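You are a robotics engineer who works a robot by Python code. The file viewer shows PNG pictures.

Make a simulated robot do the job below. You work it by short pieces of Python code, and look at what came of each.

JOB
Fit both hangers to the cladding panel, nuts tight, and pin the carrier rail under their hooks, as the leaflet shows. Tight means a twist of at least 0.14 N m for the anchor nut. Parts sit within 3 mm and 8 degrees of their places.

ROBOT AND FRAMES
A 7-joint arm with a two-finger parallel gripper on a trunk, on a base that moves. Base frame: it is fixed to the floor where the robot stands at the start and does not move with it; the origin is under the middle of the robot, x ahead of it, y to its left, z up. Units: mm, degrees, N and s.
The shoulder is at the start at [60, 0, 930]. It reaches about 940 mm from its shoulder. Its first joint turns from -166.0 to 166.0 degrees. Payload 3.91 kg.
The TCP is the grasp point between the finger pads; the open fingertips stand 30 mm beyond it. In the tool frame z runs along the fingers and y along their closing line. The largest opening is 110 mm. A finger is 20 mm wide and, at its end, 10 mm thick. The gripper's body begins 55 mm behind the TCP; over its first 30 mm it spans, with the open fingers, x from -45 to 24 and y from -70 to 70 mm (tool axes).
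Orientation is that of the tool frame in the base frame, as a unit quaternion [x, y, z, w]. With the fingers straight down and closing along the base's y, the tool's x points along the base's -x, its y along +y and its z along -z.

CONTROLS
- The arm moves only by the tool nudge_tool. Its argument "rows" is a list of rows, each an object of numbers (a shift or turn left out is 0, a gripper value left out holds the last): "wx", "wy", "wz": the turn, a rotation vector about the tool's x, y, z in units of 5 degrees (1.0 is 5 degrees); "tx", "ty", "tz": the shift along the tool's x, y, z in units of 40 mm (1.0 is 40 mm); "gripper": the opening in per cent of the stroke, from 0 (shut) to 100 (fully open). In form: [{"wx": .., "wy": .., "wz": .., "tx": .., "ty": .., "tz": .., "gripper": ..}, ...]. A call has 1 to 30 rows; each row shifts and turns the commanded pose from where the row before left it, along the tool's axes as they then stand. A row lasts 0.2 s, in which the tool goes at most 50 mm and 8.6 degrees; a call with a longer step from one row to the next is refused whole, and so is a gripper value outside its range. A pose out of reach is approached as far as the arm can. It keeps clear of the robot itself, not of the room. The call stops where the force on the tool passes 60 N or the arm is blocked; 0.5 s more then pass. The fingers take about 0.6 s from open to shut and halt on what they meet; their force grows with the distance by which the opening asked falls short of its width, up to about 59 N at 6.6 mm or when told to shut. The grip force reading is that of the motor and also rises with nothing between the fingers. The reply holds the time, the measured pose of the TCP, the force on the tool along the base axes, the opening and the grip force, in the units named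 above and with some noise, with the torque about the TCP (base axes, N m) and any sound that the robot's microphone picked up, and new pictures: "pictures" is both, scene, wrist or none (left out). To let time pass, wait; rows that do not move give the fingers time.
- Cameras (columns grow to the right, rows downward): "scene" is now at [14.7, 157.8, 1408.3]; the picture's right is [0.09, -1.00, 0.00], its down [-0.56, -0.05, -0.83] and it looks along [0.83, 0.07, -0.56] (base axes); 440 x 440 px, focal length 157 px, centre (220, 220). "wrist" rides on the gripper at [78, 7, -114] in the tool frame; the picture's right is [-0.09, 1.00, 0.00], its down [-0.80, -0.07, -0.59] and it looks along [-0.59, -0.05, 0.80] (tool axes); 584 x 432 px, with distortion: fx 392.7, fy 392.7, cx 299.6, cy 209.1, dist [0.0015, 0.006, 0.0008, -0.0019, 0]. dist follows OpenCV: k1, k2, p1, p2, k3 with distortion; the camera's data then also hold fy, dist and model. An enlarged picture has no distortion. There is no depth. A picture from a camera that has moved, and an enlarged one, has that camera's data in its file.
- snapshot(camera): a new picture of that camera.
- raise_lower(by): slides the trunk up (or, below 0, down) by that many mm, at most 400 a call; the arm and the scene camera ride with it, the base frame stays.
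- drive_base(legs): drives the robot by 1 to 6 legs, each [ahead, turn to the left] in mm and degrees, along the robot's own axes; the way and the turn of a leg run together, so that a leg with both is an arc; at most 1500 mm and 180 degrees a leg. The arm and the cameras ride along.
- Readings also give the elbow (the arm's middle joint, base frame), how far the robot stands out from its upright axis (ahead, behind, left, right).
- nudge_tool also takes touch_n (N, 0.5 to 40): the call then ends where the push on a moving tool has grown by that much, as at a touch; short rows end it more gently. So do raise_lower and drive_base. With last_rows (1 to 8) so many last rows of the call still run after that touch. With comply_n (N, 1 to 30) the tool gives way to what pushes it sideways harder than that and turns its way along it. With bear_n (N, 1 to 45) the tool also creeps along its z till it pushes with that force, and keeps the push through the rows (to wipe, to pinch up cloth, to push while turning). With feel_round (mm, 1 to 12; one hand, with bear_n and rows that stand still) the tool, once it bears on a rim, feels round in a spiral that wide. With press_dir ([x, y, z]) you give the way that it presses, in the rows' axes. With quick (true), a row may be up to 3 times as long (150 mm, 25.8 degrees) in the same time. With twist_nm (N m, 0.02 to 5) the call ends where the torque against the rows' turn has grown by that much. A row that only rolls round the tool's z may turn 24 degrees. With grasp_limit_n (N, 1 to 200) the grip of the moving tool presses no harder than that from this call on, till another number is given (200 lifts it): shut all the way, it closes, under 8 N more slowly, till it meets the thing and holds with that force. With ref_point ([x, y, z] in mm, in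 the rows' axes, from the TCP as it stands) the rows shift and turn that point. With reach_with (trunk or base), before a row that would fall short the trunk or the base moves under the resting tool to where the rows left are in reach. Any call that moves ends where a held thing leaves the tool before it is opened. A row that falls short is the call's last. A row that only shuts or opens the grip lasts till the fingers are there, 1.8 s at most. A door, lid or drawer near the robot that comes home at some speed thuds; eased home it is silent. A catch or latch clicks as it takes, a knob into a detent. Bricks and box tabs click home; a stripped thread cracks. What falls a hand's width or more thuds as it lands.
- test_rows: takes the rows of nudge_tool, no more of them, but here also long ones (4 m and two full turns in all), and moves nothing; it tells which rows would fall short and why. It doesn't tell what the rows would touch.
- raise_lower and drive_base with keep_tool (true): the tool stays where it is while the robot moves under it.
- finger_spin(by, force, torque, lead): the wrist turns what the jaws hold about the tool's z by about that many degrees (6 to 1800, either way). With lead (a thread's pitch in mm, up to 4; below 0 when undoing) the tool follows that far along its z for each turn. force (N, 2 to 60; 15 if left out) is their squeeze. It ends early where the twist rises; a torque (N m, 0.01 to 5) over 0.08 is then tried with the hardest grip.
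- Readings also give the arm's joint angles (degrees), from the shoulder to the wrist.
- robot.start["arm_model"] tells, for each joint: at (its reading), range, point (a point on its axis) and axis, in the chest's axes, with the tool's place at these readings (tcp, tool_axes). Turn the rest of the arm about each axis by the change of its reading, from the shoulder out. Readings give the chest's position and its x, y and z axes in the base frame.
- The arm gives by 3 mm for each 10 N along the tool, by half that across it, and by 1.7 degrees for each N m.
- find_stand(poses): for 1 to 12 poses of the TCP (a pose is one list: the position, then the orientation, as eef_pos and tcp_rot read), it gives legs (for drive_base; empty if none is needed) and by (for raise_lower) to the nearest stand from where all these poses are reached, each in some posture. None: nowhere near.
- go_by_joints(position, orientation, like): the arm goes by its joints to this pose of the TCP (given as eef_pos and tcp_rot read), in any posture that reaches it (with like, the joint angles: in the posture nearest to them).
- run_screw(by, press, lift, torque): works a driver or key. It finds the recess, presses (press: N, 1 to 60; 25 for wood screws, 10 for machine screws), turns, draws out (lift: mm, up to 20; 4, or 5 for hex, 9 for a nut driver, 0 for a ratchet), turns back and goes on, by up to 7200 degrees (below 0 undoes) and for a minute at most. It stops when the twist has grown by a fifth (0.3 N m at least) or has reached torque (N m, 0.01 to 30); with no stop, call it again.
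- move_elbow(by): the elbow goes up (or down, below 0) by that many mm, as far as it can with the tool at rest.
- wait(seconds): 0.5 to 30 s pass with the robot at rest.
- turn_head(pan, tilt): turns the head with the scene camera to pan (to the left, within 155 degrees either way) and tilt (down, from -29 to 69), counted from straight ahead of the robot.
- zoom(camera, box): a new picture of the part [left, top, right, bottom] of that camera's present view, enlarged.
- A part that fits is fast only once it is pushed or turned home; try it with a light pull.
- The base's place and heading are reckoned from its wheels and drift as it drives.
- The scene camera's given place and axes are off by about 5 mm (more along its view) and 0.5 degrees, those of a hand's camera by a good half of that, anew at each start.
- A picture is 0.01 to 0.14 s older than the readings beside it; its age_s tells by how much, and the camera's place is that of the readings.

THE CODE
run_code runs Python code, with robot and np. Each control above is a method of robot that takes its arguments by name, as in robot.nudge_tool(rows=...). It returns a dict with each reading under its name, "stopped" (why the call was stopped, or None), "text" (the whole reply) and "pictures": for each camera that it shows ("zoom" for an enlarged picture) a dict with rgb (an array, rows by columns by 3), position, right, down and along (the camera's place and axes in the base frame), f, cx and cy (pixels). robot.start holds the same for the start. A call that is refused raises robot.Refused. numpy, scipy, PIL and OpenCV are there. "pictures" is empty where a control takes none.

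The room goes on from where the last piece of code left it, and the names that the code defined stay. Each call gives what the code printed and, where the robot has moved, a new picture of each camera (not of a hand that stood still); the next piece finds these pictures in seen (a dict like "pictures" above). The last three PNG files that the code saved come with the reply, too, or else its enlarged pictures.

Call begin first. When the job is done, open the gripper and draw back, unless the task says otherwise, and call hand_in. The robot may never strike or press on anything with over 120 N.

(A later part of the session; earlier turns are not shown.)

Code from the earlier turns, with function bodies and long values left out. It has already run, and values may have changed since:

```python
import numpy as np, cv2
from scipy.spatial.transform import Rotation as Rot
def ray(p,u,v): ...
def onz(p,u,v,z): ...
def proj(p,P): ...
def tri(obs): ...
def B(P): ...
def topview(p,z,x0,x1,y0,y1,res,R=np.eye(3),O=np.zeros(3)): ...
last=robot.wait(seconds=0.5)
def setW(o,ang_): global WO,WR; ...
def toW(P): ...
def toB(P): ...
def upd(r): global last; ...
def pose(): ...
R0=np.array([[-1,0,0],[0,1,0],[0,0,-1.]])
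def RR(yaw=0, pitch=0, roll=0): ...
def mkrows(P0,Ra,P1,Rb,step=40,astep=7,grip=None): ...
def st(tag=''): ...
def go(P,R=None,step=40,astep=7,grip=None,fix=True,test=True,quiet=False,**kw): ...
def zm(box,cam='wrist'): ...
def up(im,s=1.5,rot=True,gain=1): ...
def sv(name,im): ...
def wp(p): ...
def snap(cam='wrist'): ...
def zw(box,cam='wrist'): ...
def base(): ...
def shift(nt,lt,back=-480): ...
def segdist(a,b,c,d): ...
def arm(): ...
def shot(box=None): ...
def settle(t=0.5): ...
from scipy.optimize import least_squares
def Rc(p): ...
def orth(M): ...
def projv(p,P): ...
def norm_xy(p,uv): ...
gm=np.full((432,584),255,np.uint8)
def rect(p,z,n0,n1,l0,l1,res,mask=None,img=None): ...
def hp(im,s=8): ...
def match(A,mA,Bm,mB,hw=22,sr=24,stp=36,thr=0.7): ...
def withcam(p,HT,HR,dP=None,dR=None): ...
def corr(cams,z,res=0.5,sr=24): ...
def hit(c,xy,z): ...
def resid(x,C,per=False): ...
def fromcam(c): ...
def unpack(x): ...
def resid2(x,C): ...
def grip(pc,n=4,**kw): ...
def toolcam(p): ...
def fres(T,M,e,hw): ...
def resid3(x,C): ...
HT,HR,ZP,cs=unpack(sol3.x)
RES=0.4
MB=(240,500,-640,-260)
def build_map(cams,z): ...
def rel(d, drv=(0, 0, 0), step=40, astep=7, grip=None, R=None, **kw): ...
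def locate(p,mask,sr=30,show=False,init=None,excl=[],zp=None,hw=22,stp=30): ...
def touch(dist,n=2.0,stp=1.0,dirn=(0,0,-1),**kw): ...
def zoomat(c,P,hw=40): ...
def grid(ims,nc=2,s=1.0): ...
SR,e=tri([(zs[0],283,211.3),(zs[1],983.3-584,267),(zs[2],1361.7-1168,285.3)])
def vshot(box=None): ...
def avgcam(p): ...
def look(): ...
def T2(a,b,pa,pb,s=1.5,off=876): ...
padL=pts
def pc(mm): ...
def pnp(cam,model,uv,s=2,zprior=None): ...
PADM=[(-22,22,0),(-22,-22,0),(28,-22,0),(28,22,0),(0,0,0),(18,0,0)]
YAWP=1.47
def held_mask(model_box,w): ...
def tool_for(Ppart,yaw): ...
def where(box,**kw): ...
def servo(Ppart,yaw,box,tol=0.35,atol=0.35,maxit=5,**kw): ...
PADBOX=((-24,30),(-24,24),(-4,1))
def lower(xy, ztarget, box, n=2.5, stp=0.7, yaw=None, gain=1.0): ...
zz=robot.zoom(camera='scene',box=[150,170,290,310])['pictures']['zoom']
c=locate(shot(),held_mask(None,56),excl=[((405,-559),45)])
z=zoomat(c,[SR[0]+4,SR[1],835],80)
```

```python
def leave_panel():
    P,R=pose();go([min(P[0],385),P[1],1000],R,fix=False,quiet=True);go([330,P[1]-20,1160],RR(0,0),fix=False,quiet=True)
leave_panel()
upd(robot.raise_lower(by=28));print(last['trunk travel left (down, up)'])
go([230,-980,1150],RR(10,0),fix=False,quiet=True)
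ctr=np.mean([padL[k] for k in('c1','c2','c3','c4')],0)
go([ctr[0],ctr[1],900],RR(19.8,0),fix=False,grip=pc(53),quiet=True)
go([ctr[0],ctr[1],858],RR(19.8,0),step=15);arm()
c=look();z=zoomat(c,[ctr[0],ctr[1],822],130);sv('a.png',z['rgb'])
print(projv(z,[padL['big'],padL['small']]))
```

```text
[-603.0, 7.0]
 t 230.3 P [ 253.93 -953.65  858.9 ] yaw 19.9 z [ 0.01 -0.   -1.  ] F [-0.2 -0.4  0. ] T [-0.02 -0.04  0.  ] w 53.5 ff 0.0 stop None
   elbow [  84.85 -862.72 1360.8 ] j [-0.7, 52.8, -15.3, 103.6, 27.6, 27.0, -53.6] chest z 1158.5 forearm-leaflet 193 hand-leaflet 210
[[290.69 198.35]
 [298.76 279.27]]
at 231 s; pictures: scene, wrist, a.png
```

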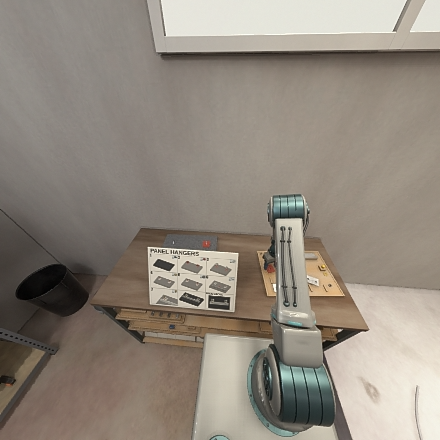

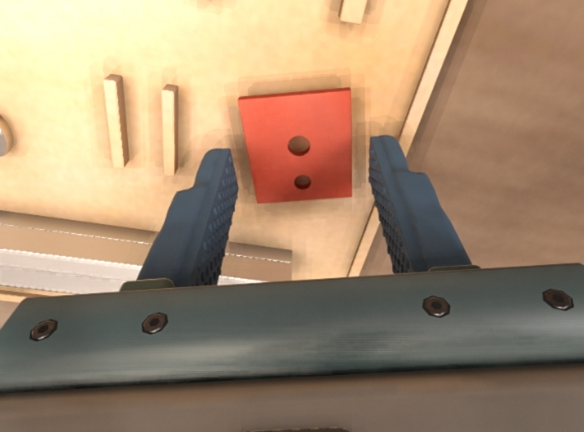

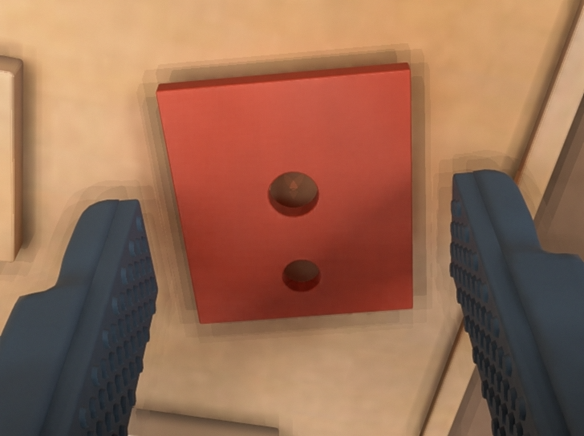

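```python
Rm,t=pnp(toolcam(z),PADM,[(411,70),(156.5,91),(200.5,323),(413,308.5),(293.7,194),(301.5,276)],s=1)
R=pose()[1];d=R@(t-[3,0,26.8]);print(d)
rel(d,step=1.5,touch_n=3);settle();st()
grip(0,6,grasp_limit_n=25);st()
rel((0,0,14),step=6);settle();st()
hz=toolcam(shot([205,85,405,233]));sv('a.png',up(hz['rgb'],2,False))
```

```text
in tool [ 3.36 -0.64 39.28  0.56  0.35  0.03] res 0.74
[ -0.05  -0.71 -12.49]
 t 233.4 P [ 253.96 -955.71  844.9 ] yaw 19.8 z [ 0.01  0.   -1.  ] F [-0.2  0.3 -0.2] T [-0.02  0.01  0.04] w 53.5 ff 0.0 stop None
 t 235.4 P [ 254.16 -955.61  844.8 ] yaw 19.8 z [ 0.01  0.   -1.  ] F [ 0.1 -0.1  0.3] T [-0.02  0.01 -0.01] w 43.4 ff 22.1 stop None
 t 237.0 P [ 254.6 -955.7  860.6] yaw 19.8 z [ 0.01  0.   -1.  ] F [ 0.1 -0.1 -0.5] T [-0.02  0.01  0.03] w 43.4 ff 22.1 stop None
at 237 s; pictures: scene, wrist, a.png
```

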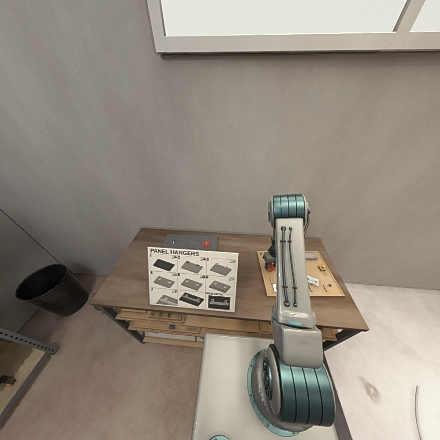

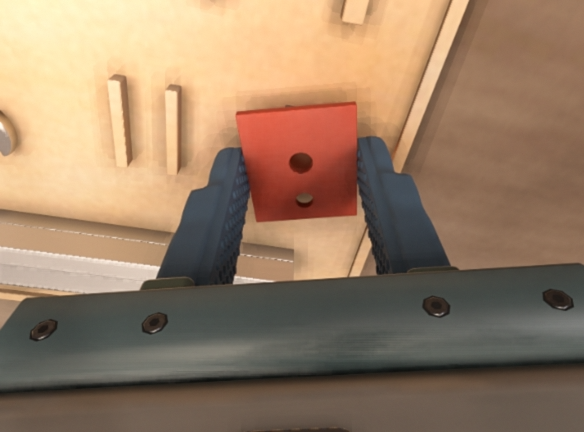

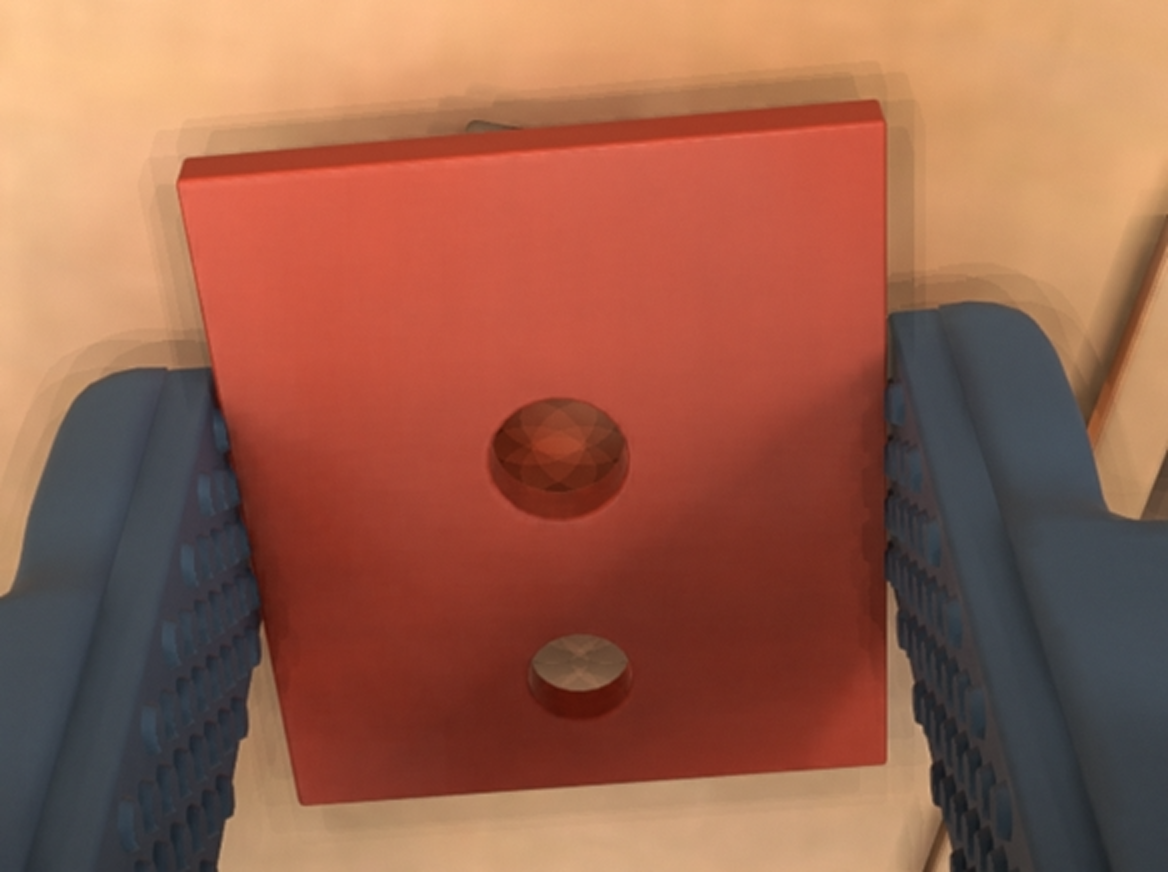

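```python
HR_,Ht_=pnp(hz,PADM,[(886,120),(177,182),(300,806),(887,763),(558.5,459),(580.5,677)])
def carry():
    n0,l0,h0=base();P,R=pose()
    if P[2]<1150: go([P[0],P[1],min(1000,P[2]+100)],R,fix=False,quiet=True);go([min(P[0],250),P[1],1190],R,fix=False,quiet=True)
    go([n0+400,l0-120,1200],RR(0,0),fix=False,quiet=True)
def rereg(c):
    # shift the bench frame so that the readings agree with the panel map
    global WO,WR
    a=avgcam(c);Pm,Rm=a['P'],a['R']
    dy=Rot.from_matrix(c['Rv']@Rm.T).as_rotvec()[2]
    Pb=toB(Pm);WR=WR@Rot.from_euler('z',-dy).as_matrix();WO=Pb-WR@c['Pv'];WO[2]=0
    print('rereg shift',c['Pv']-Pm,'yaw',np.degrees(dy).round(2),'base',np.round(base(),1))
carry();shift(-300,-520)
go([300,-480,1180],RR(0,0),fix=False,quiet=True)
go([330,-480,980],RR(0,0),fix=False);arm()
c=where(PADBOX,sr=50);print(c['n'],c['rms']);rereg(c)
```

```text
in tool [ 2.72 -0.02 26.07 -0.21  0.31  0.07] res 0.48
base [-306.3 -517.6    0. ] None [453.0, 252.0, 258.0, 258.0]
 t 257.7 P [ 327.86 -477.75  977.9 ] yaw -0.0 z [ 0.    0.01 -1.  ] F [0.1 0.3 0.6] T [0. 0. 0.] w 43.4 ff 22.0 stop None
   elbow [  47.67 -436.18 1393.9 ] j [-17.7, 46.8, -20.7, 89.4, 20.8, 47.5, -11.2] chest z 1157.5 forearm-leaflet 205 hand-leaflet 168
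129 0.0235529677422619
rereg shift [ 5.86 -5.83  2.2 ] yaw -0.32 base [-300.5 -519.9   -0.3]
at 258 s; pictures: scene, wrist
```

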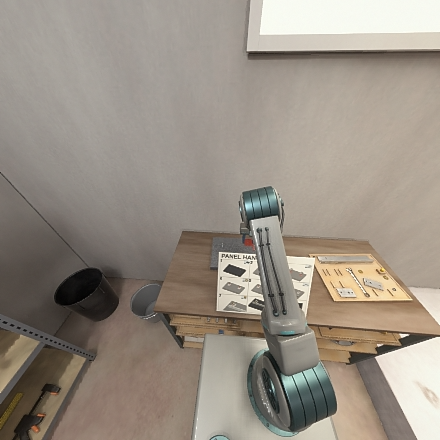

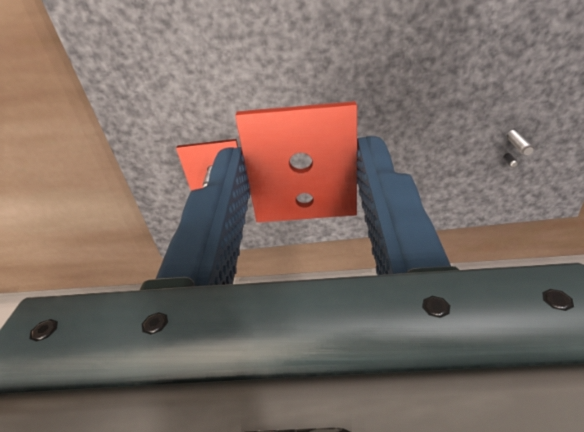

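```python
views=[(c_,gm) for c_ in cs]
Xm,Ym=np.meshgrid(np.arange(MB[1],MB[0],-RES),np.arange(MB[3],MB[2],-RES),indexing='ij')
ca,sa=np.cos(np.radians(YAWP)),np.sin(np.radians(YAWP))
Um=(Xm-SR[0])*ca+(Ym-SR[1])*sa;Vm=-(Xm-SR[0])*sa+(Ym-SR[1])*ca
inpanel=(Um>-147)&(Um<80)&(Vm>-64)&(Vm<284)
def build_map2(views,z):
    acc=0;ws=0
    for c,mk in views:
        im,m=rect(c,z,*MB,RES,mk);g=hp(im,10)
        d=np.sqrt((Xm-c['position'][0])**2+(Ym-c['position'][1])**2+(z-c['position'][2])**2)
        w=(cv2.erode(m,np.ones((15,15),np.uint8))>0)*((c['position'][2]-z)/d*(250/d)**2)**2
        acc=acc+g*w;ws=ws+w
    return (acc/np.maximum(ws,1e-9)).astype(np.float32),(((ws>0)&inpanel)*255).astype(np.uint8)
zs=[];hm=held_mask(PADBOX,last['grip_width'])
for P,R,zz in [([320,-400,1000],RR(0,0),0),([310,-370,930],RR(0,0),0),([400,-370,930],RR(0,0),1),([370,-300,920],RR(20,0),1),([380,-290,920],RR(70,0),1),([380,-370,920],RR(-60,0),1)]:
    go(P,R,fix=False,quiet=True);c=where(PADBOX);print(c['Pv'],c['P'],c['n'],round(c['rms'],3));views.append((c,hm));MAP,MM=build_map2(views,ZP)
    if zz: zs.append(zoomat(c,[400,-338,842],48))
arm()
sv('a.png',grid([z['rgb'] for z in zs],4,0.75))
```

```text
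[ 324.97 -404.67 1001.51] [ 323.75 -400.09 1001.7 ] 143 0.021
[ 311.28 -375.95  929.07] [ 308.27 -372.81  927.9 ] 86 0.02
[ 403.67 -373.4   930.97] [ 401.23 -369.86  930.6 ] 83 0.016
[ 372.43 -301.66  921.25] [ 369.94 -296.78  921.4 ] 57 0.023
[ 382.14 -295.86  919.85] [ 379.46 -291.57  919.2 ] 18 0.039
[ 381.23 -374.61  919.23] [ 378.72 -370.22  919.8 ] 93 0.028
   elbow [  74.33 -356.34 1306.2 ] j [-31.4, 62.6, -31.7, 72.6, 34.9, 54.1, 52.9] chest z 1156.0 forearm-leaflet 174 hand-leaflet 218
at 271 s; pictures: scene, wrist, a.png
```

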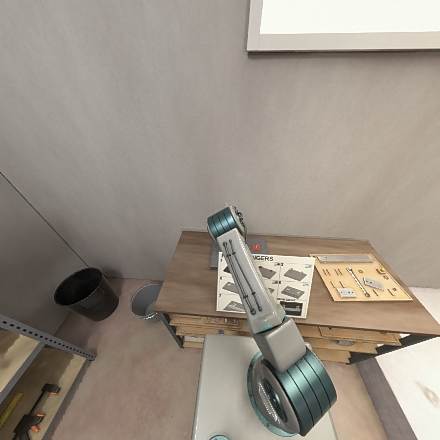

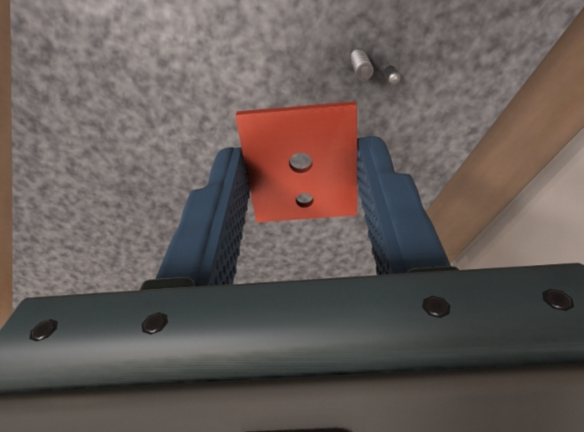

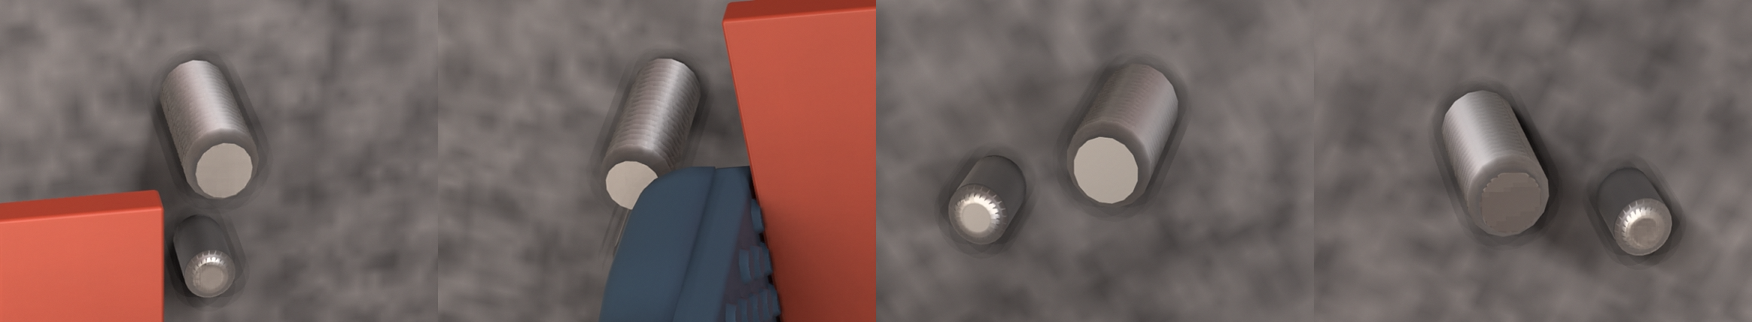

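```python
def rereg(c):
    global WO,WR
    Pm,Rm=c['P'],c['R']
    dy=Rot.from_matrix(c['Rv']@Rm.T).as_rotvec()[2]
    Pb=toB(Pm);WR=WR@Rot.from_euler('z',-dy).as_matrix();WO=Pb-WR@c['Pv'];WO[2]=0
    print('rereg shift',c['Pv']-Pm,'yaw',np.degrees(dy).round(2),'base',np.round(base(),1))
rereg(c)
def G(i,u,v,w=438,s=0.75): return (zs[i],(u-i*w+0.5)/s-0.5,(v+0.5)/s-0.5)
SL,e=tri([G(0,223.5,170),G(2,1106,170),G(3,1511,203),G(1,632,185.5)]);print(SL,e)
DL,e=tri([G(0,211,277.5),G(2,976,217),G(3,1645,230)]);print(DL,e,np.linalg.norm((SL-DL)[:2]),np.degrees(np.arctan2(*(DL-SL)[[1,0]])))
print(np.linalg.norm(SL-SR),np.degrees(np.arctan2(*(SL-SR)[[1,0]]))-90)
EX=[(SR[:2]+[3,0],45),(SL[:2]+[8,0],25)]
Pt,Rt=tool_for([SL[0],SL[1],SL[2]+25],YAWP)
go(Pt,Rt,fix=False,step=20);arm()
c=servo([SL[0],SL[1],SL[2]+3+3],YAWP,PADBOX)
z=zoomat(c,SL,80);sv('a.png',z['rgb'])
```

```text
rereg shift [ 2.51 -4.39 -0.57] yaw -0.33 base [-298.8 -520.4   -0.7]
[ 395.82 -339.4   855.33] [0.02, 0.1, 0.15, 0.06]
[ 413.71 -338.85  842.32] [0.06, 0.16, 0.1] 17.896545541740235 1.7619157737311288
220.21866640773706 1.5991105919996471
 t 273.5 P [ 398.59 -338.39  906.5 ] yaw 1.3 z [ 0.01  0.   -1.  ] F [-0.6  0.6 -0.5] T [ 0.01 -0.01  0.  ] w 43.4 ff 22.3 stop None
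   elbow [  97.02 -383.12 1288.1 ] j [-25.6, 64.5, -18.0, 64.1, 20.4, 53.9, 3.5] chest z 1156.0 forearm-leaflet 172 hand-leaflet 238
servo it 1 part [ 395.8  -339.3   860.69] err [ 0.02 -0.1   0.65] rot [-0.03 -0.09 -0.19] n 71 F [-0.26  0.26 -0.56]
at 275 s; pictures: scene, wrist, a.png
```

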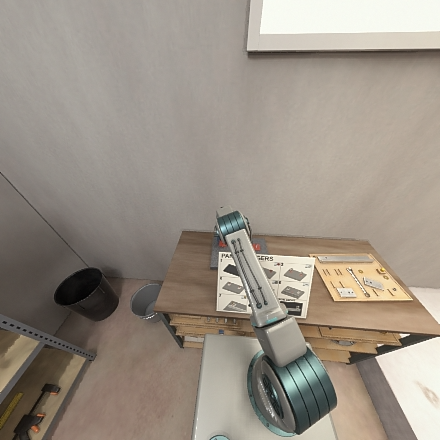

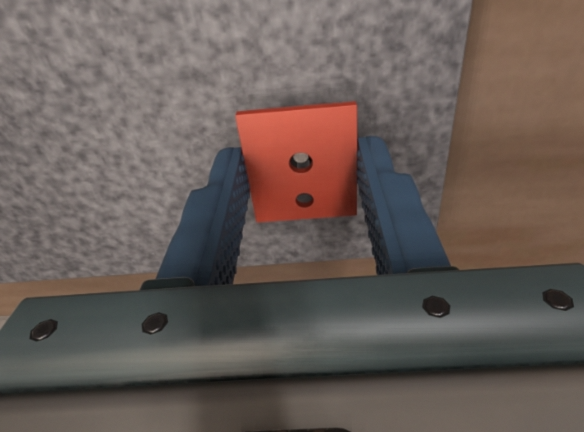

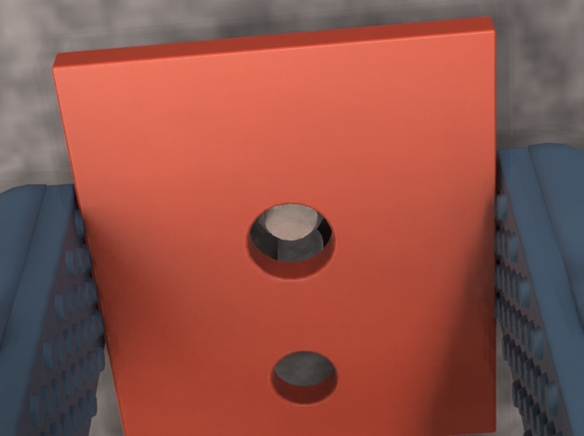

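```python
YAWP=1.6
for zt,n in ((853,3),(847,4),(838,5),(832.5,4)):
    ok,c=lower(SL[:2],zt,PADBOX,n=n,yaw=YAWP)
    if not ok: break
arm()
if c['Ppart'][2]<834.8:
    grip(pc(56),4);rel((0,0,45),R=c['Rv'],step=15);st()
    settle();c=locate(shot(),held_mask(None,56),excl=EX)
z=zoomat(c,[SL[0]+4,SL[1],835],80);sv('a.png',z['rgb'])
```

```text
lower True part [ 396.74 -339.42  853.56] exy [ 0.92 -0.02] rot [0.05 0.07 1.66] F [ 0.1  0.1 -0.4]
lower True part [ 395.56 -339.66  846.63] exy [-0.26 -0.26] rot [0.05 0.07 1.67] F [-0.3  0.4 -0.2]
lower True part [ 396.05 -338.86  837.65] exy [0.23 0.54] rot [0.03 0.06 1.66] F [-0.2  0.1 -0.3]
lower False part [ 395.75 -339.5   834.58] exy [-0.07 -0.1 ] rot [ 0.02 -0.48  1.21] F [ 0.5 -0.   0.4]
   elbow [ 104.87 -381.35 1257.9 ] j [-25.1, 68.9, -16.9, 63.1, 20.8, 49.8, 3.5] chest z 1156.0 forearm-leaflet 141 hand-leaflet 236
 t 291.6 P [ 397.99 -338.81  904.4 ] yaw 1.1 z [ 0.01  0.   -1.  ] F [ 0.1 -0.6  0.7] T [-0.01 -0.01  0.01] w 56.4 ff 0.0 stop None
at 292 s; pictures: scene, wrist, a.png
```

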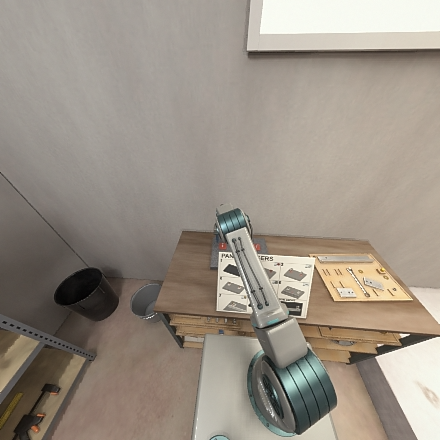

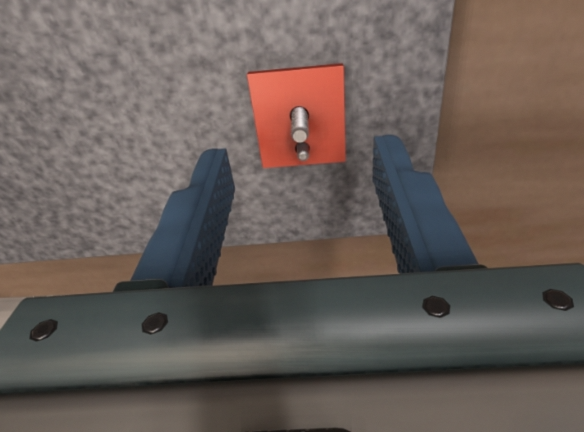

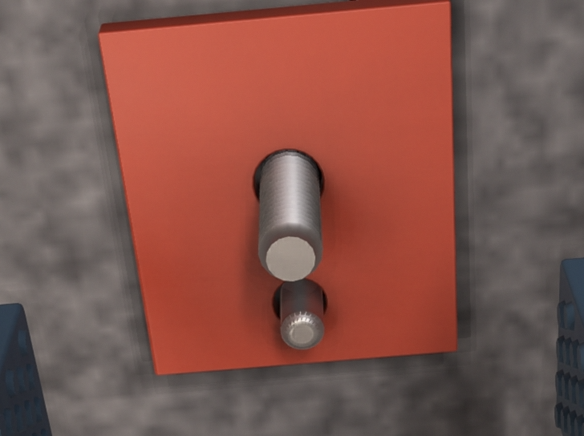

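```python
def pnpW(cam,model,uv,P0,yaw0,s=1):
    model=np.array(model,float);uv=(np.array(uv,float)+0.5)/s-0.5
    def T(x): return Rot.from_rotvec([x[3],x[4],0],degrees=True).as_matrix()@Rot.from_euler('z',x[5],degrees=True).as_matrix(),x[:3]
    s_=least_squares(lambda x:(projv(cam,model@T(x)[0].T+x[:3])-uv).ravel(),[*P0,0,0,yaw0]);print('in bench',s_.x,'res',np.abs(s_.fun).max().round(2));return s_.x
pnpW(z,PADM[:4],[(450,10),(99,33),(155,375),(457,350)],[396,-339,833],1)
def to_tray(P,R,grip=None):
    leave_panel();go([min(P[0],220),min(P[1],-900),1160],RR(0,0),fix=False,quiet=True,grip=grip);go([P[0],P[1],1000],R,fix=False,quiet=True);go(P,R,fix=False);arm()
to_tray([120,-985,905],RR(0,0),grip=100)
c=look();th=[(c,zoomat(c,[150,-985,820],120))]
go([150,-955,905],RR(-85,0),fix=False);arm()
c=look();th.append((c,zoomat(c,[150,-985,820],120)))
sv('a.png',grid([t[1]['rgb'] for t in th],2,1.5))
```

```text
in bench [ 396.17 -339.39  832.85    0.7     1.29    0.88] res 3.01
 t 301.3 P [ 119.85 -985.74  905.  ] yaw 0.0 z [-0. -0. -1.] F [-0.3 -0.1 -0.2] T [ 0.03 -0.01  0.01] w 109.7 ff 0.1 stop None
   elbow [  20.92 -736.82 1335.9 ] j [36.7, 56.4, -23.4, 85.6, 28.2, 44.0, -72.1] chest z 1157.6 forearm-leaflet 205 hand-leaflet 224
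 t 304.7 P [ 150.45 -952.86  906.6 ] yaw -85.0 z [ 0. -0. -1.] F [ 0.1 -0.7  0.3] T [ 0.01  0.   -0.03] w 109.7 ff 0.0 stop None
   elbow [  75.69 -673.59 1315.4 ] j [21.6, 61.3, -41.3, 87.0, 48.4, 50.9, 4.2] chest z 1156.5 forearm-leaflet 162 hand-leaflet 188
at 305 s; pictures: scene, wrist, a.png
```

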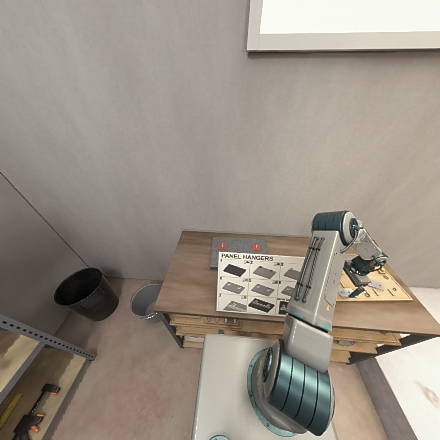

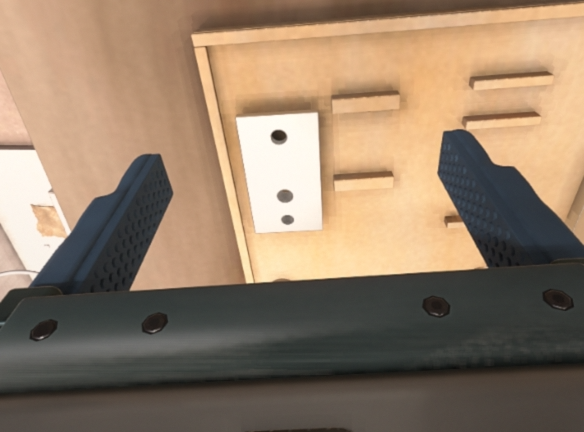

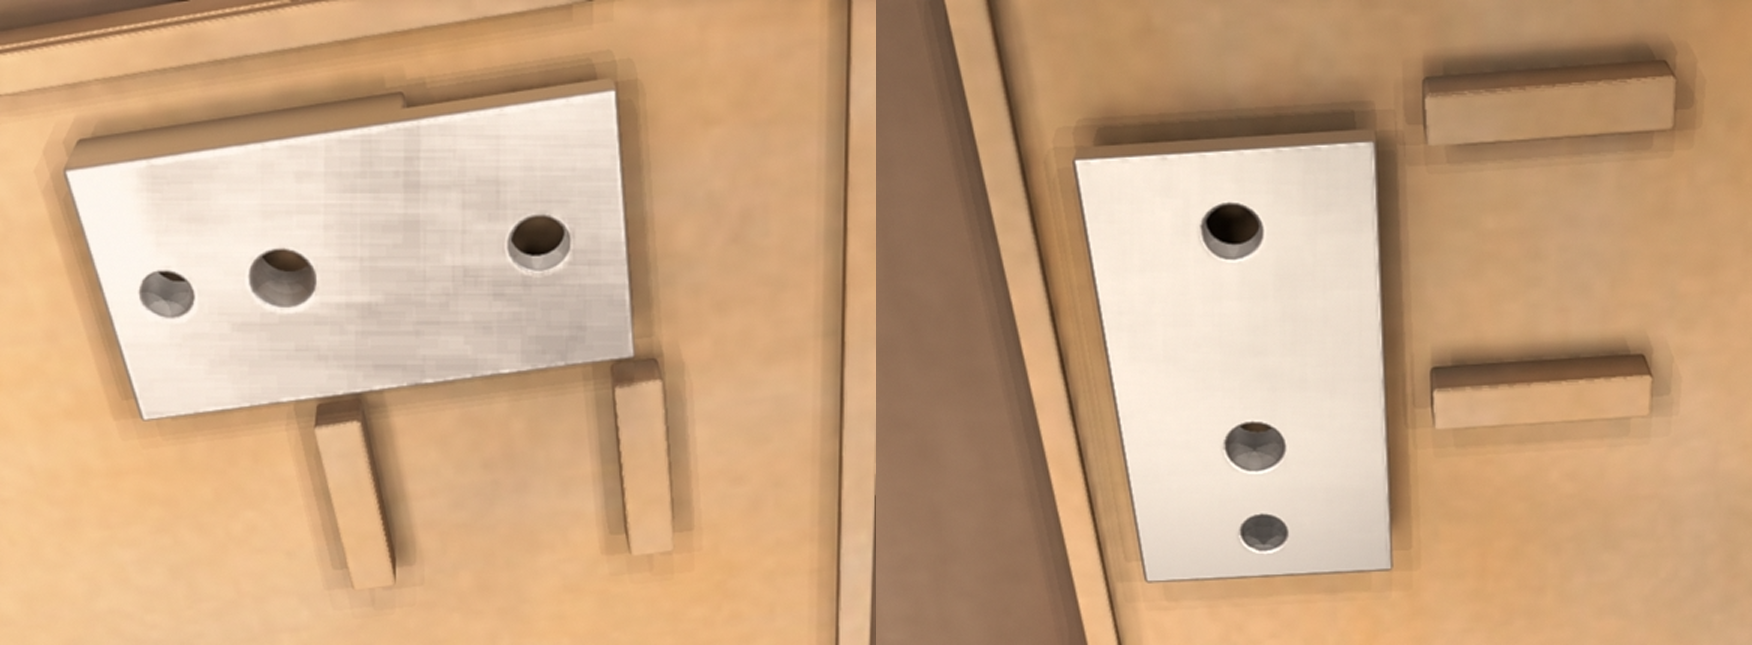

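```python
a,b=th[0][1],th[1][1]
pts={}
for nm,pa,pb in [('big',(282.5,278.5),(1255,447)),('small',(167,294.5),(1264,533)),('pin',(539,243),(1232,231.5)),('c1',(66,171),(1146,581)),('c2',(143,420),(1392,569)),('c3',(634,356),(1374,142)),('c4',(615,91),(1075,160)),('rib1a',(315,427),(1434,390)),('rib1b',(360,419),(1432,370)),('rib2a',(617,383),(1425,95))]:
    P,e=T2(a,b,pa,pb);pts[nm]=P;print(nm,P,e)
for i,j in [('c1','c2'),('c2','c3'),('c3','c4'),('c4','c1'),('big','small'),('pin','big')]: print(i,j,np.linalg.norm(pts[i]-pts[j]).round(2),np.degrees(np.arctan2(*(pts[j]-pts[i])[[1,0]])).round(2))
hgL=pts;z_=pts['big'][2]
def dist(p,a,b,z,s=1.5): return np.linalg.norm(onz(p,a[0]/s,a[1]/s,z)-onz(p,b[0]/s,b[1]/s,z)).round(2)
print('dia',dist(a,(249,279),(316,278),z_),dist(a,(139,295),(195,294),z_),dist(a,(508,244),(570,242),z_))
for h in (0,4,8,9,10,12): print(h,onz(a,80/1.5,138/1.5,z_-h),onz(a,403/1.5,93/1.5,z_-h),onz(a,612/1.5,80/1.5,z_-h))
for h in (812,815): print('rim',onz(b,(1118-876)/1.5,640/1.5,h),onz(b,(990-876)/1.5,20/1.5,h))
```

```text
big [  140.31 -1007.83   819.16] [0.33, 0.33]
small [  141.47 -1025.85   819.28] [0.36, 0.36]
pin [ 137.75 -968.69  819.01] [0.27, 0.27]
c1 [  120.26 -1036.59   819.45] [0.32, 0.32]
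c2 [  164.02 -1034.15   818.99] [0.4, 0.4]
c3 [ 158.67 -954.46  819.06] [0.35, 0.35]
c4 [ 115.24 -957.28  819.04] [0.25, 0.25]
rib1a [  172.35 -1005.96   808.3 ] [2.26, 2.26]
rib1b [ 170.63 -998.77  811.37] [0.89, 0.89]
rib2a [ 168.48 -954.05  807.5 ] [2.34, 2.34]
c1 c2 43.83 3.19
c2 c3 79.88 93.84
c3 c4 43.53 -176.28
c4 c1 79.47 -86.38
big small 18.06 -86.33
pin big 39.23 -86.25
dia 10.2 8.6 9.27
0 [  115.36 -1033.29   819.16] [ 112.75 -986.73  819.16] [ 113.39 -957.54  819.16]
4 [  116.91 -1034.4    815.16] [ 114.24 -986.88  815.16] [ 114.9  -957.1   815.16]
8 [  118.45 -1035.51   811.16] [ 115.73 -987.04  811.16] [ 116.4  -956.66  811.16]
9 [  118.83 -1035.79   810.16] [ 116.1  -987.08  810.16] [ 116.77 -956.55  810.16]
10 [  119.22 -1036.06   809.16] [ 116.47 -987.12  809.16] [ 117.15 -956.44  809.16]
12 [  119.99 -1036.62   807.16] [ 117.21 -987.2   807.16] [ 117.9  -956.22  807.16]
rim [  113.01 -1057.79   812.  ] [ 104.14 -939.39  812.  ]
rim [  113.54 -1055.08   815.  ] [ 104.8  -938.41  815.  ]
at 305 s; pictures: none, as the robot has not moved
```

```python
HGM=[(-52,22,0),(-52,-22,0),(28,-22,0),(28,22,0),(0,0,0),(18,0,0),(-39.2,0,0)]
yaw=-86.3;u=np.array([np.cos(np.radians(yaw)),np.sin(np.radians(yaw)),0])
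g=hgL['big']+13*u
go([g[0],g[1],880],RR(yaw,0),fix=False,grip=pc(52),quiet=True)
go([g[0],g[1],856],RR(yaw,0),step=10);arm()
c=look();z=zoomat(c,hgL['big']-10*u,150);sv('a.png',up(z['rgb'],1.5,False))
```

```text
t 309.6 P [  142.59 -1019.85   856.4 ] yaw -86.2 z [-0. -0. -1.] F [ 0.7 -0.3  0.3] T [ 0.    0.   -0.05] w 51.7 ff 0.1 stop None
   elbow [  71.67 -731.35 1249.6 ] j [30.1, 71.7, -40.7, 72.8, 50.2, 53.3, 4.8] chest z 1157.4 forearm-leaflet 158 hand-leaflet 255
at 310 s; pictures: scene, wrist, a.png
```

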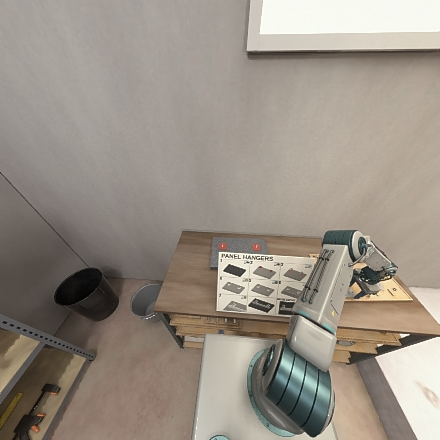

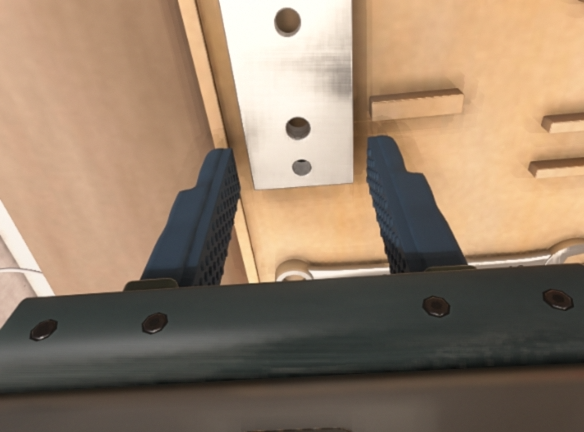

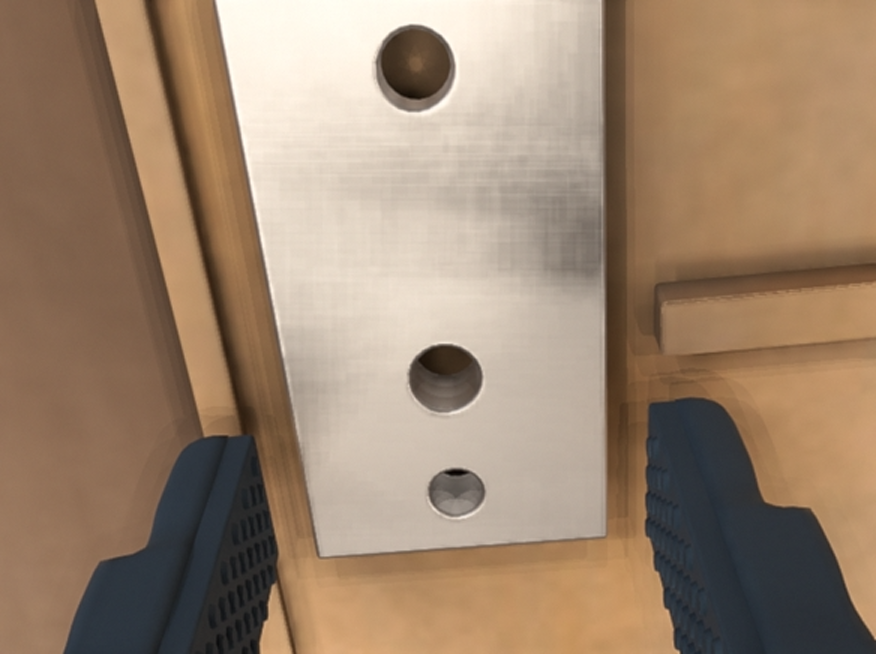

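```python
tz=toolcam(z)
Rm,t=pnp(tz,HGM[2:],[(318,558),(607,536),(445,379),(456.5,493),(415.5,68.5)],s=1.5)
for h in (t[2]+1,t[2]+4):
    o,d=ray(tz,662/1.5,354/1.5);print('rib far corner in tool',o+d*(h-o[2])/d[2])
R=pose()[1];d=R@(t-[13,0,24.5]);print(d)
print(rel(d,step=1,touch_n=2.5));settle();st()
```

```text
in tool [13.08 -0.29 35.39 -0.28  1.56 -0.08] res 1.08
rib far corner in tool [13.63 29.21 36.39]
rib far corner in tool [12.27 29.69 39.39]
[ -0.3    0.03 -10.89]
True
 t 313.0 P [  141.43 -1021.61   845.5 ] yaw -86.2 z [-0. -0. -1.] F [-0.1 -0.2  0.1] T [0.02 0.01 0.03] w 51.7 ff 0.0 stop None
at 313 s; pictures: scene, wrist
```

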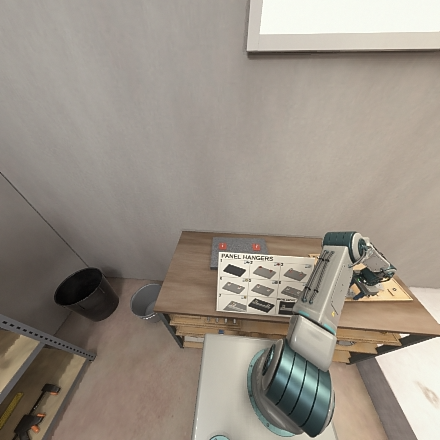

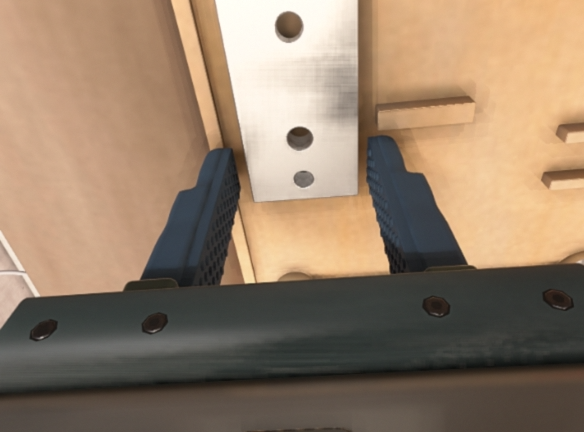

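```python
rel((0,0,-1),touch_n=2.5);st()
grip(0,6,grasp_limit_n=45);st()
rel((0,0,18),step=6);settle(1);st()
hz=toolcam(shot([150,0,450,222]));sv('a.png',up(hz['rgb'],2,False))
```

```text
t 313.5 P [  141.01 -1021.02   844.8 ] yaw -86.2 z [-0. -0. -1.] F [ 0.5 -0.4 -0.2] T [-0.    0.01 -0.01] w 51.7 ff 0.1 stop None
 t 315.3 P [  140.9  -1021.31   844.6 ] yaw -86.2 z [-0.  0. -1.] F [-0.1  0.3  0.2] T [-0.04 -0.02  0.  ] w 43.7 ff 41.2 stop None
 t 317.4 P [  140.36 -1021.65   861.8 ] yaw -86.4 z [-0.  0. -1.] F [-0.2  0.2 -0.6] T [-0.06 -0.01  0.01] w 43.7 ff 41.5 stop None
at 317 s; pictures: scene, wrist, a.png
```

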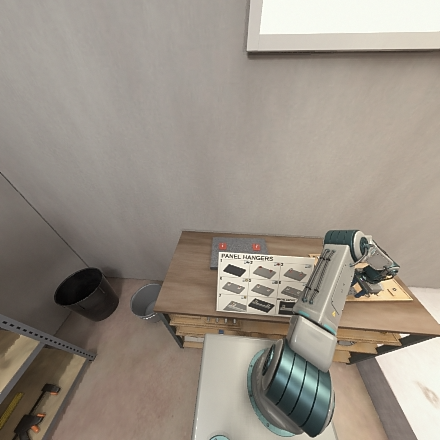

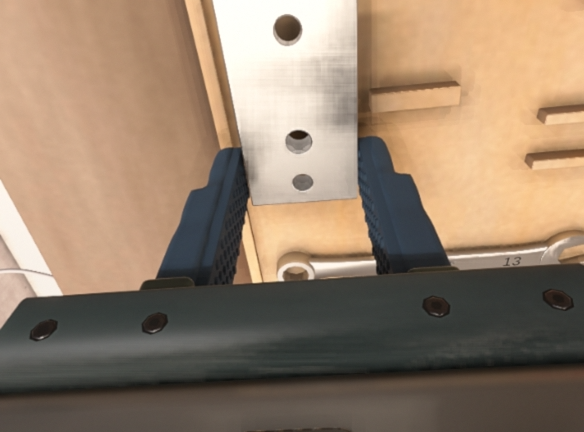

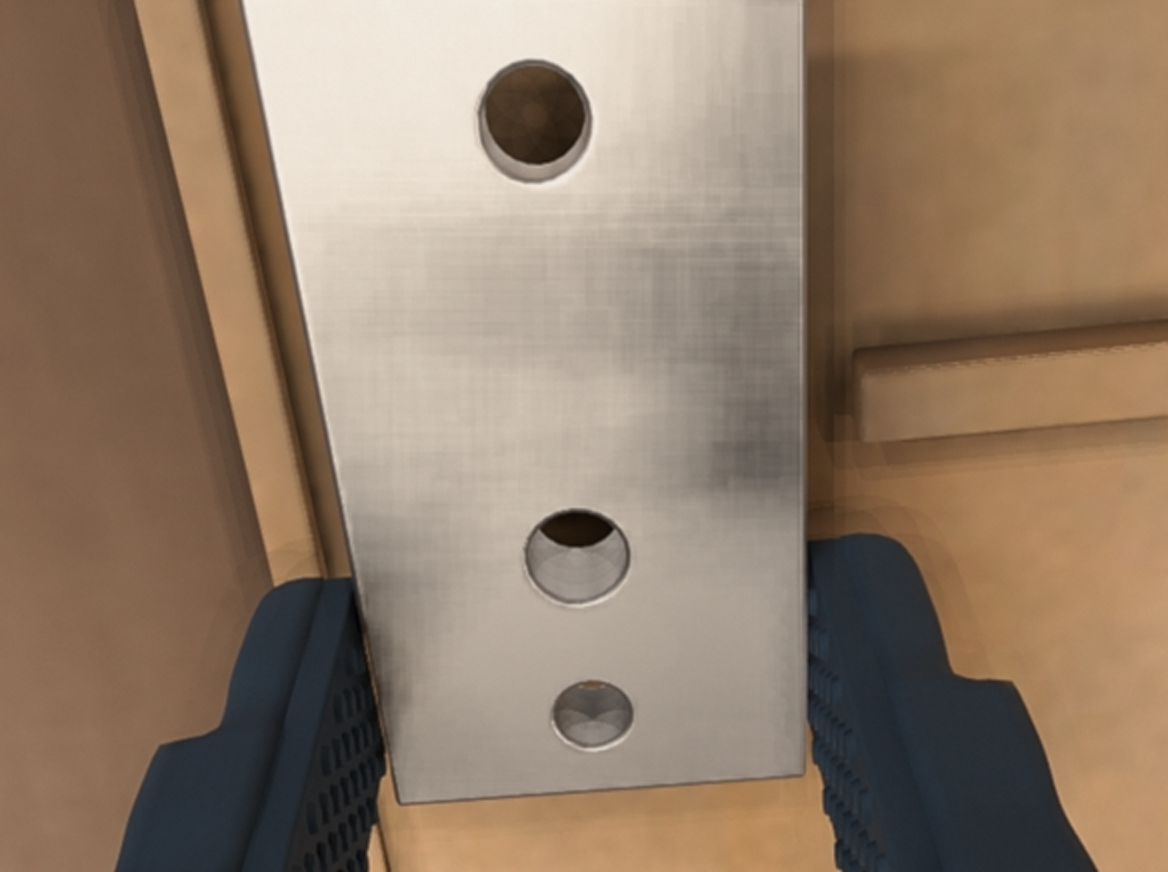

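```python
def pnpe(cam,model,uv,edges,s=2):
    # edges: (pixel, y of the side edge)
    model=np.array(model,float);uv=(np.array(uv,float)+0.5)/s-0.5;eu=(np.array([e[0] for e in edges],float)+0.5)/s-0.5
    def T(x): return R0@Rot.from_rotvec(x[3:6],degrees=True).as_matrix(),x[:3]
    def f(x):
        Rm,t=T(x);m=np.vstack([model,[[x[6+i],e[1],0] for i,e in enumerate(edges)]]);return (projv(cam,m@Rm.T+t)-np.vstack([uv,eu])).ravel()
    s_=least_squares(f,[0,0,27,0,0,0]+[-40]*len(edges));print('in tool',s_.x[:6],'res',np.abs(s_.fun).max().round(2));return T(s_.x)
HR_,Ht_=pnpe(hz,HGM[2:],[(399,805),(805,776),(578,556.5),(593,714.5),(534.5,121)],[((241,2),-22),((804.5,2),22)])
HGBOX=((-54,30),(-24,24),(-11,1))
def to_panel(Ppart,yaw,dz=25):
    P,R=pose();go([P[0],P[1],1000],R,fix=False,quiet=True,step=30);go([min(max(P[0],180),250),max(P[1],base()[1]-380),1170],RR(0,0),fix=False,quiet=True)
    Pt,Rt=tool_for(np.array(Ppart)+[0,0,dz],yaw)
    go([330,Pt[1],1170],RR(0,0),fix=False,quiet=True);go(Pt+[-15,0,80],Rt,fix=False,quiet=True)
    return Pt,Rt
Pt,Rt=to_panel([SL[0],SL[1],SL[2]+10],YAWP,20);arm()
go(Pt,Rt,fix=False,step=20);arm()
h2=toolcam(shot([150,0,450,222]));sv('b.png',np.abs(h2['rgb'].astype(int)-hz['rgb']).astype(np.uint8))
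c=servo([SL[0],SL[1],SL[2]+10+3],YAWP,HGBOX)
h2=toolcam(shot([150,0,450,222]));im=h2['rgb'].copy()
for q in projv(h2,np.array(HGM[2:])@HR_.T+Ht_): cv2.drawMarker(im,tuple(np.round(q).astype(int)),(255,0,0),cv2.MARKER_CROSS,12,1)
sv('b.png',im)
```

```text
in tool [12.6  -0.04 25.02  0.18 -0.27  0.06] res 0.84
   elbow [  73.17 -375.59 1333.4 ] j [-28.4, 57.7, -22.9, 65.0, 21.7, 61.8, 2.6] chest z 1157.1 forearm-leaflet 223 hand-leaflet 232
 t 328.2 P [ 410.82 -337.07  910.7 ] yaw 1.9 z [-0.   -0.01 -1.  ] F [-0.5  0.2 -0.8] T [ 0.02  0.01 -0.01] w 43.7 ff 42.2 stop None
   elbow [  97.46 -379.23 1273.1 ] j [-26.2, 67.1, -20.9, 58.5, 22.4, 58.0, 2.7] chest z 1157.0 forearm-leaflet 170 hand-leaflet 251
servo it 5 part [ 395.63 -339.82  868.29] err [0.19 0.42 0.05] rot [ 0.2   0.26 -0.44] n 54 F [ 0.09  0.02 -0.85]
at 334 s; pictures: scene, wrist, b.png
```

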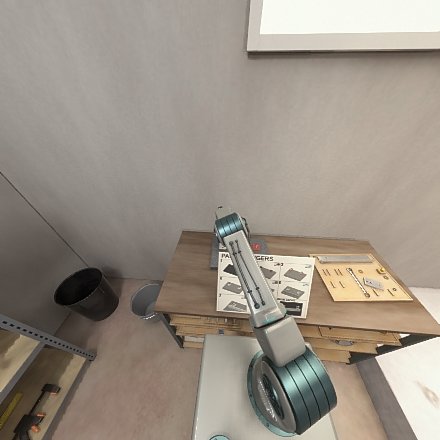

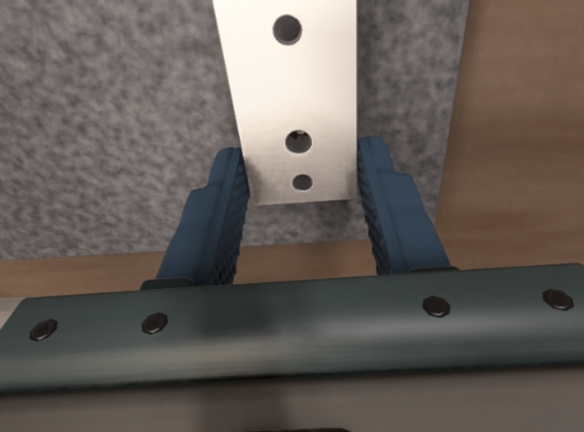

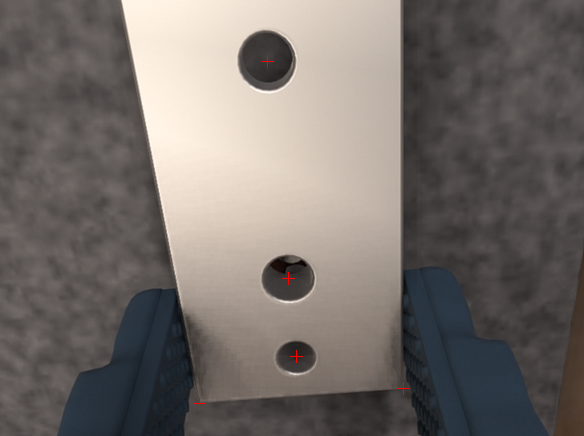

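```python
for zt,n in ((862,3),(854,4),(847,5),(841.5,5)):
    ok,c=lower(SL[:2],zt,HGBOX,n=n,yaw=YAWP)
    if not ok: break
arm()
```

```text
lower True part [ 396.04 -338.52  862.38] exy [0.23 0.88] rot [0.11 0.32 1.58] F [ 0.1 -0.9 -1.2]
lower True part [ 396.71 -338.92  854.02] exy [0.89 0.48] rot [ 0.15 -0.21  1.58] F [-0.3  0.1 -1. ]
lower True part [ 395.5  -339.68  848.53] exy [-0.32 -0.28] rot [ 0.07 -0.06  1.58] F [ 2.6  0.  -0.6]
lower False part [ 395.52 -339.57  844.46] exy [-0.3  -0.18] rot [-0.06 -0.23  1.52] F [0.9 0.3 0.4]
   elbow [ 102.77 -369.13 1247.2 ] j [-26.5, 70.7, -21.6, 58.8, 25.0, 54.5, 1.8] chest z 1156.3 forearm-leaflet 142 hand-leaflet 247
at 348 s; pictures: scene, wrist
```

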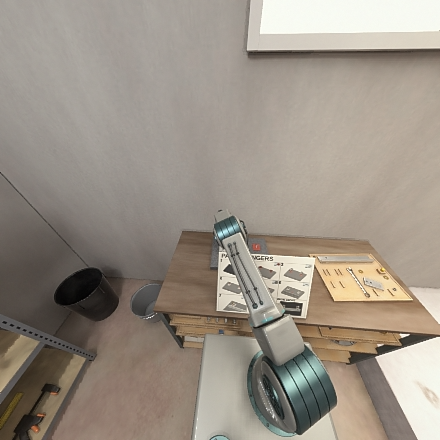

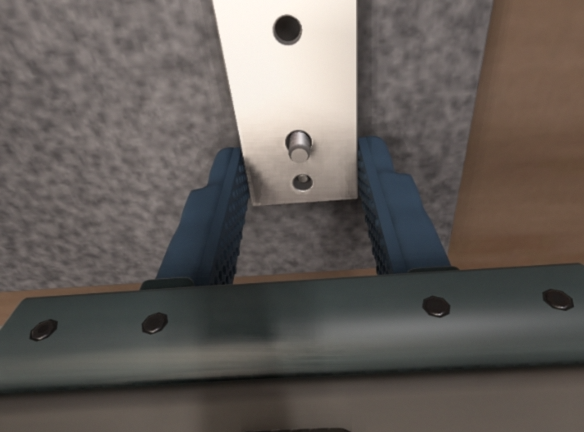

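```python
rel((0,0,-2.5),step=0.5,R=c['Rv']);c=where(HGBOX);print(c['Ppart'],Rot.from_matrix(c['Rpart']).as_rotvec(degrees=True));st()
z=zoomat(c,[SL[0]+4,SL[1],845],70);im=z['rgb'].copy()
for q in projv(toolcam(z),np.array(HGM[2:])@HR_.T+Ht_): cv2.drawMarker(im,tuple(np.round(q).astype(int)),(255,0,0),cv2.MARKER_CROSS,12,1)
sv('a.png',im)
```

```text
[ 395.51 -339.55  844.39] [ 0.01 -0.26  1.52]
 t 349.8 P [ 407.63 -339.12  869.8 ] yaw 1.5 z [ 0. -0. -1.] F [ 2.3 -0.8  4.2] T [ 0.06 -0.06 -0.02] w 43.7 ff 41.6 stop None
at 350 s; pictures: scene, wrist, a.png
```

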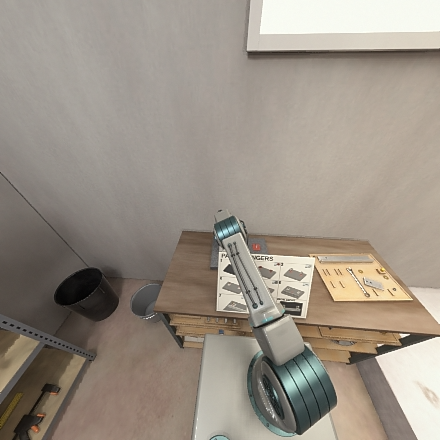

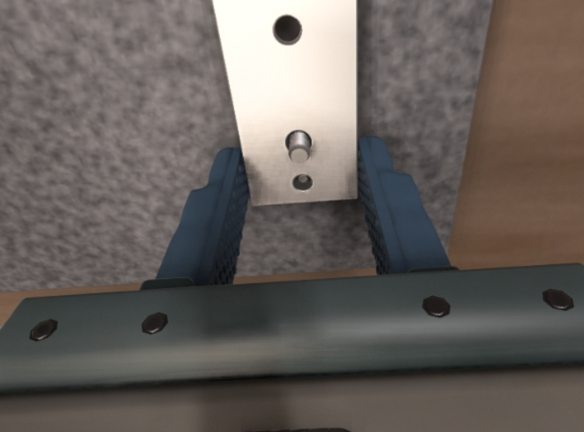

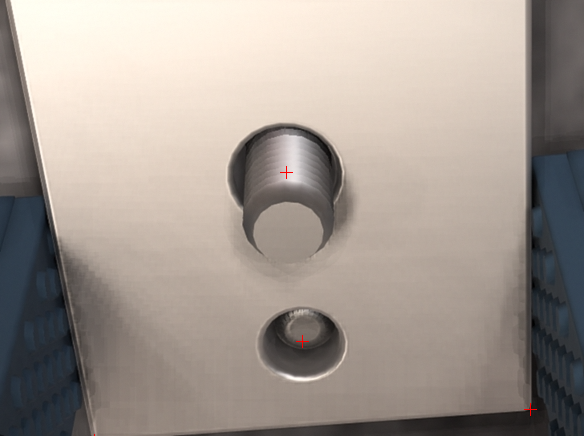

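```python
rel((0,0,1.5),R=c['Rv']);grip(pc(58),4);rel((0,0,40),R=c['Rv'],step=15)
go([385,-400,900],RR(90,12),fix=False,grip=100);arm()
EX=[(SR[:2]+[-10,0],55),(SL[:2]+[-10,0],60)]
settle();c=locate(shot(),gm,excl=EX);z=zoomat(c,[SL[0]-10,SL[1]-20,838],115);sv('a.png',up(z['rgb'],2,False));zside=z
```

```text
t 355.8 P [ 385.87 -401.85  900.2 ] yaw 90.0 z [ 0.01  0.21 -0.98] F [-0.3  0.4  0.4] T [ 0.03  0.03 -0.03] w 109.9 ff 0.0 stop None
   elbow [ 110.72 -496.36 1315.2 ] j [-4.1, 59.8, 6.3, 74.3, 9.0, 44.8, -89.8] chest z 1156.4 forearm-leaflet 177 hand-leaflet 225
at 356 s; pictures: scene, wrist, a.png
```

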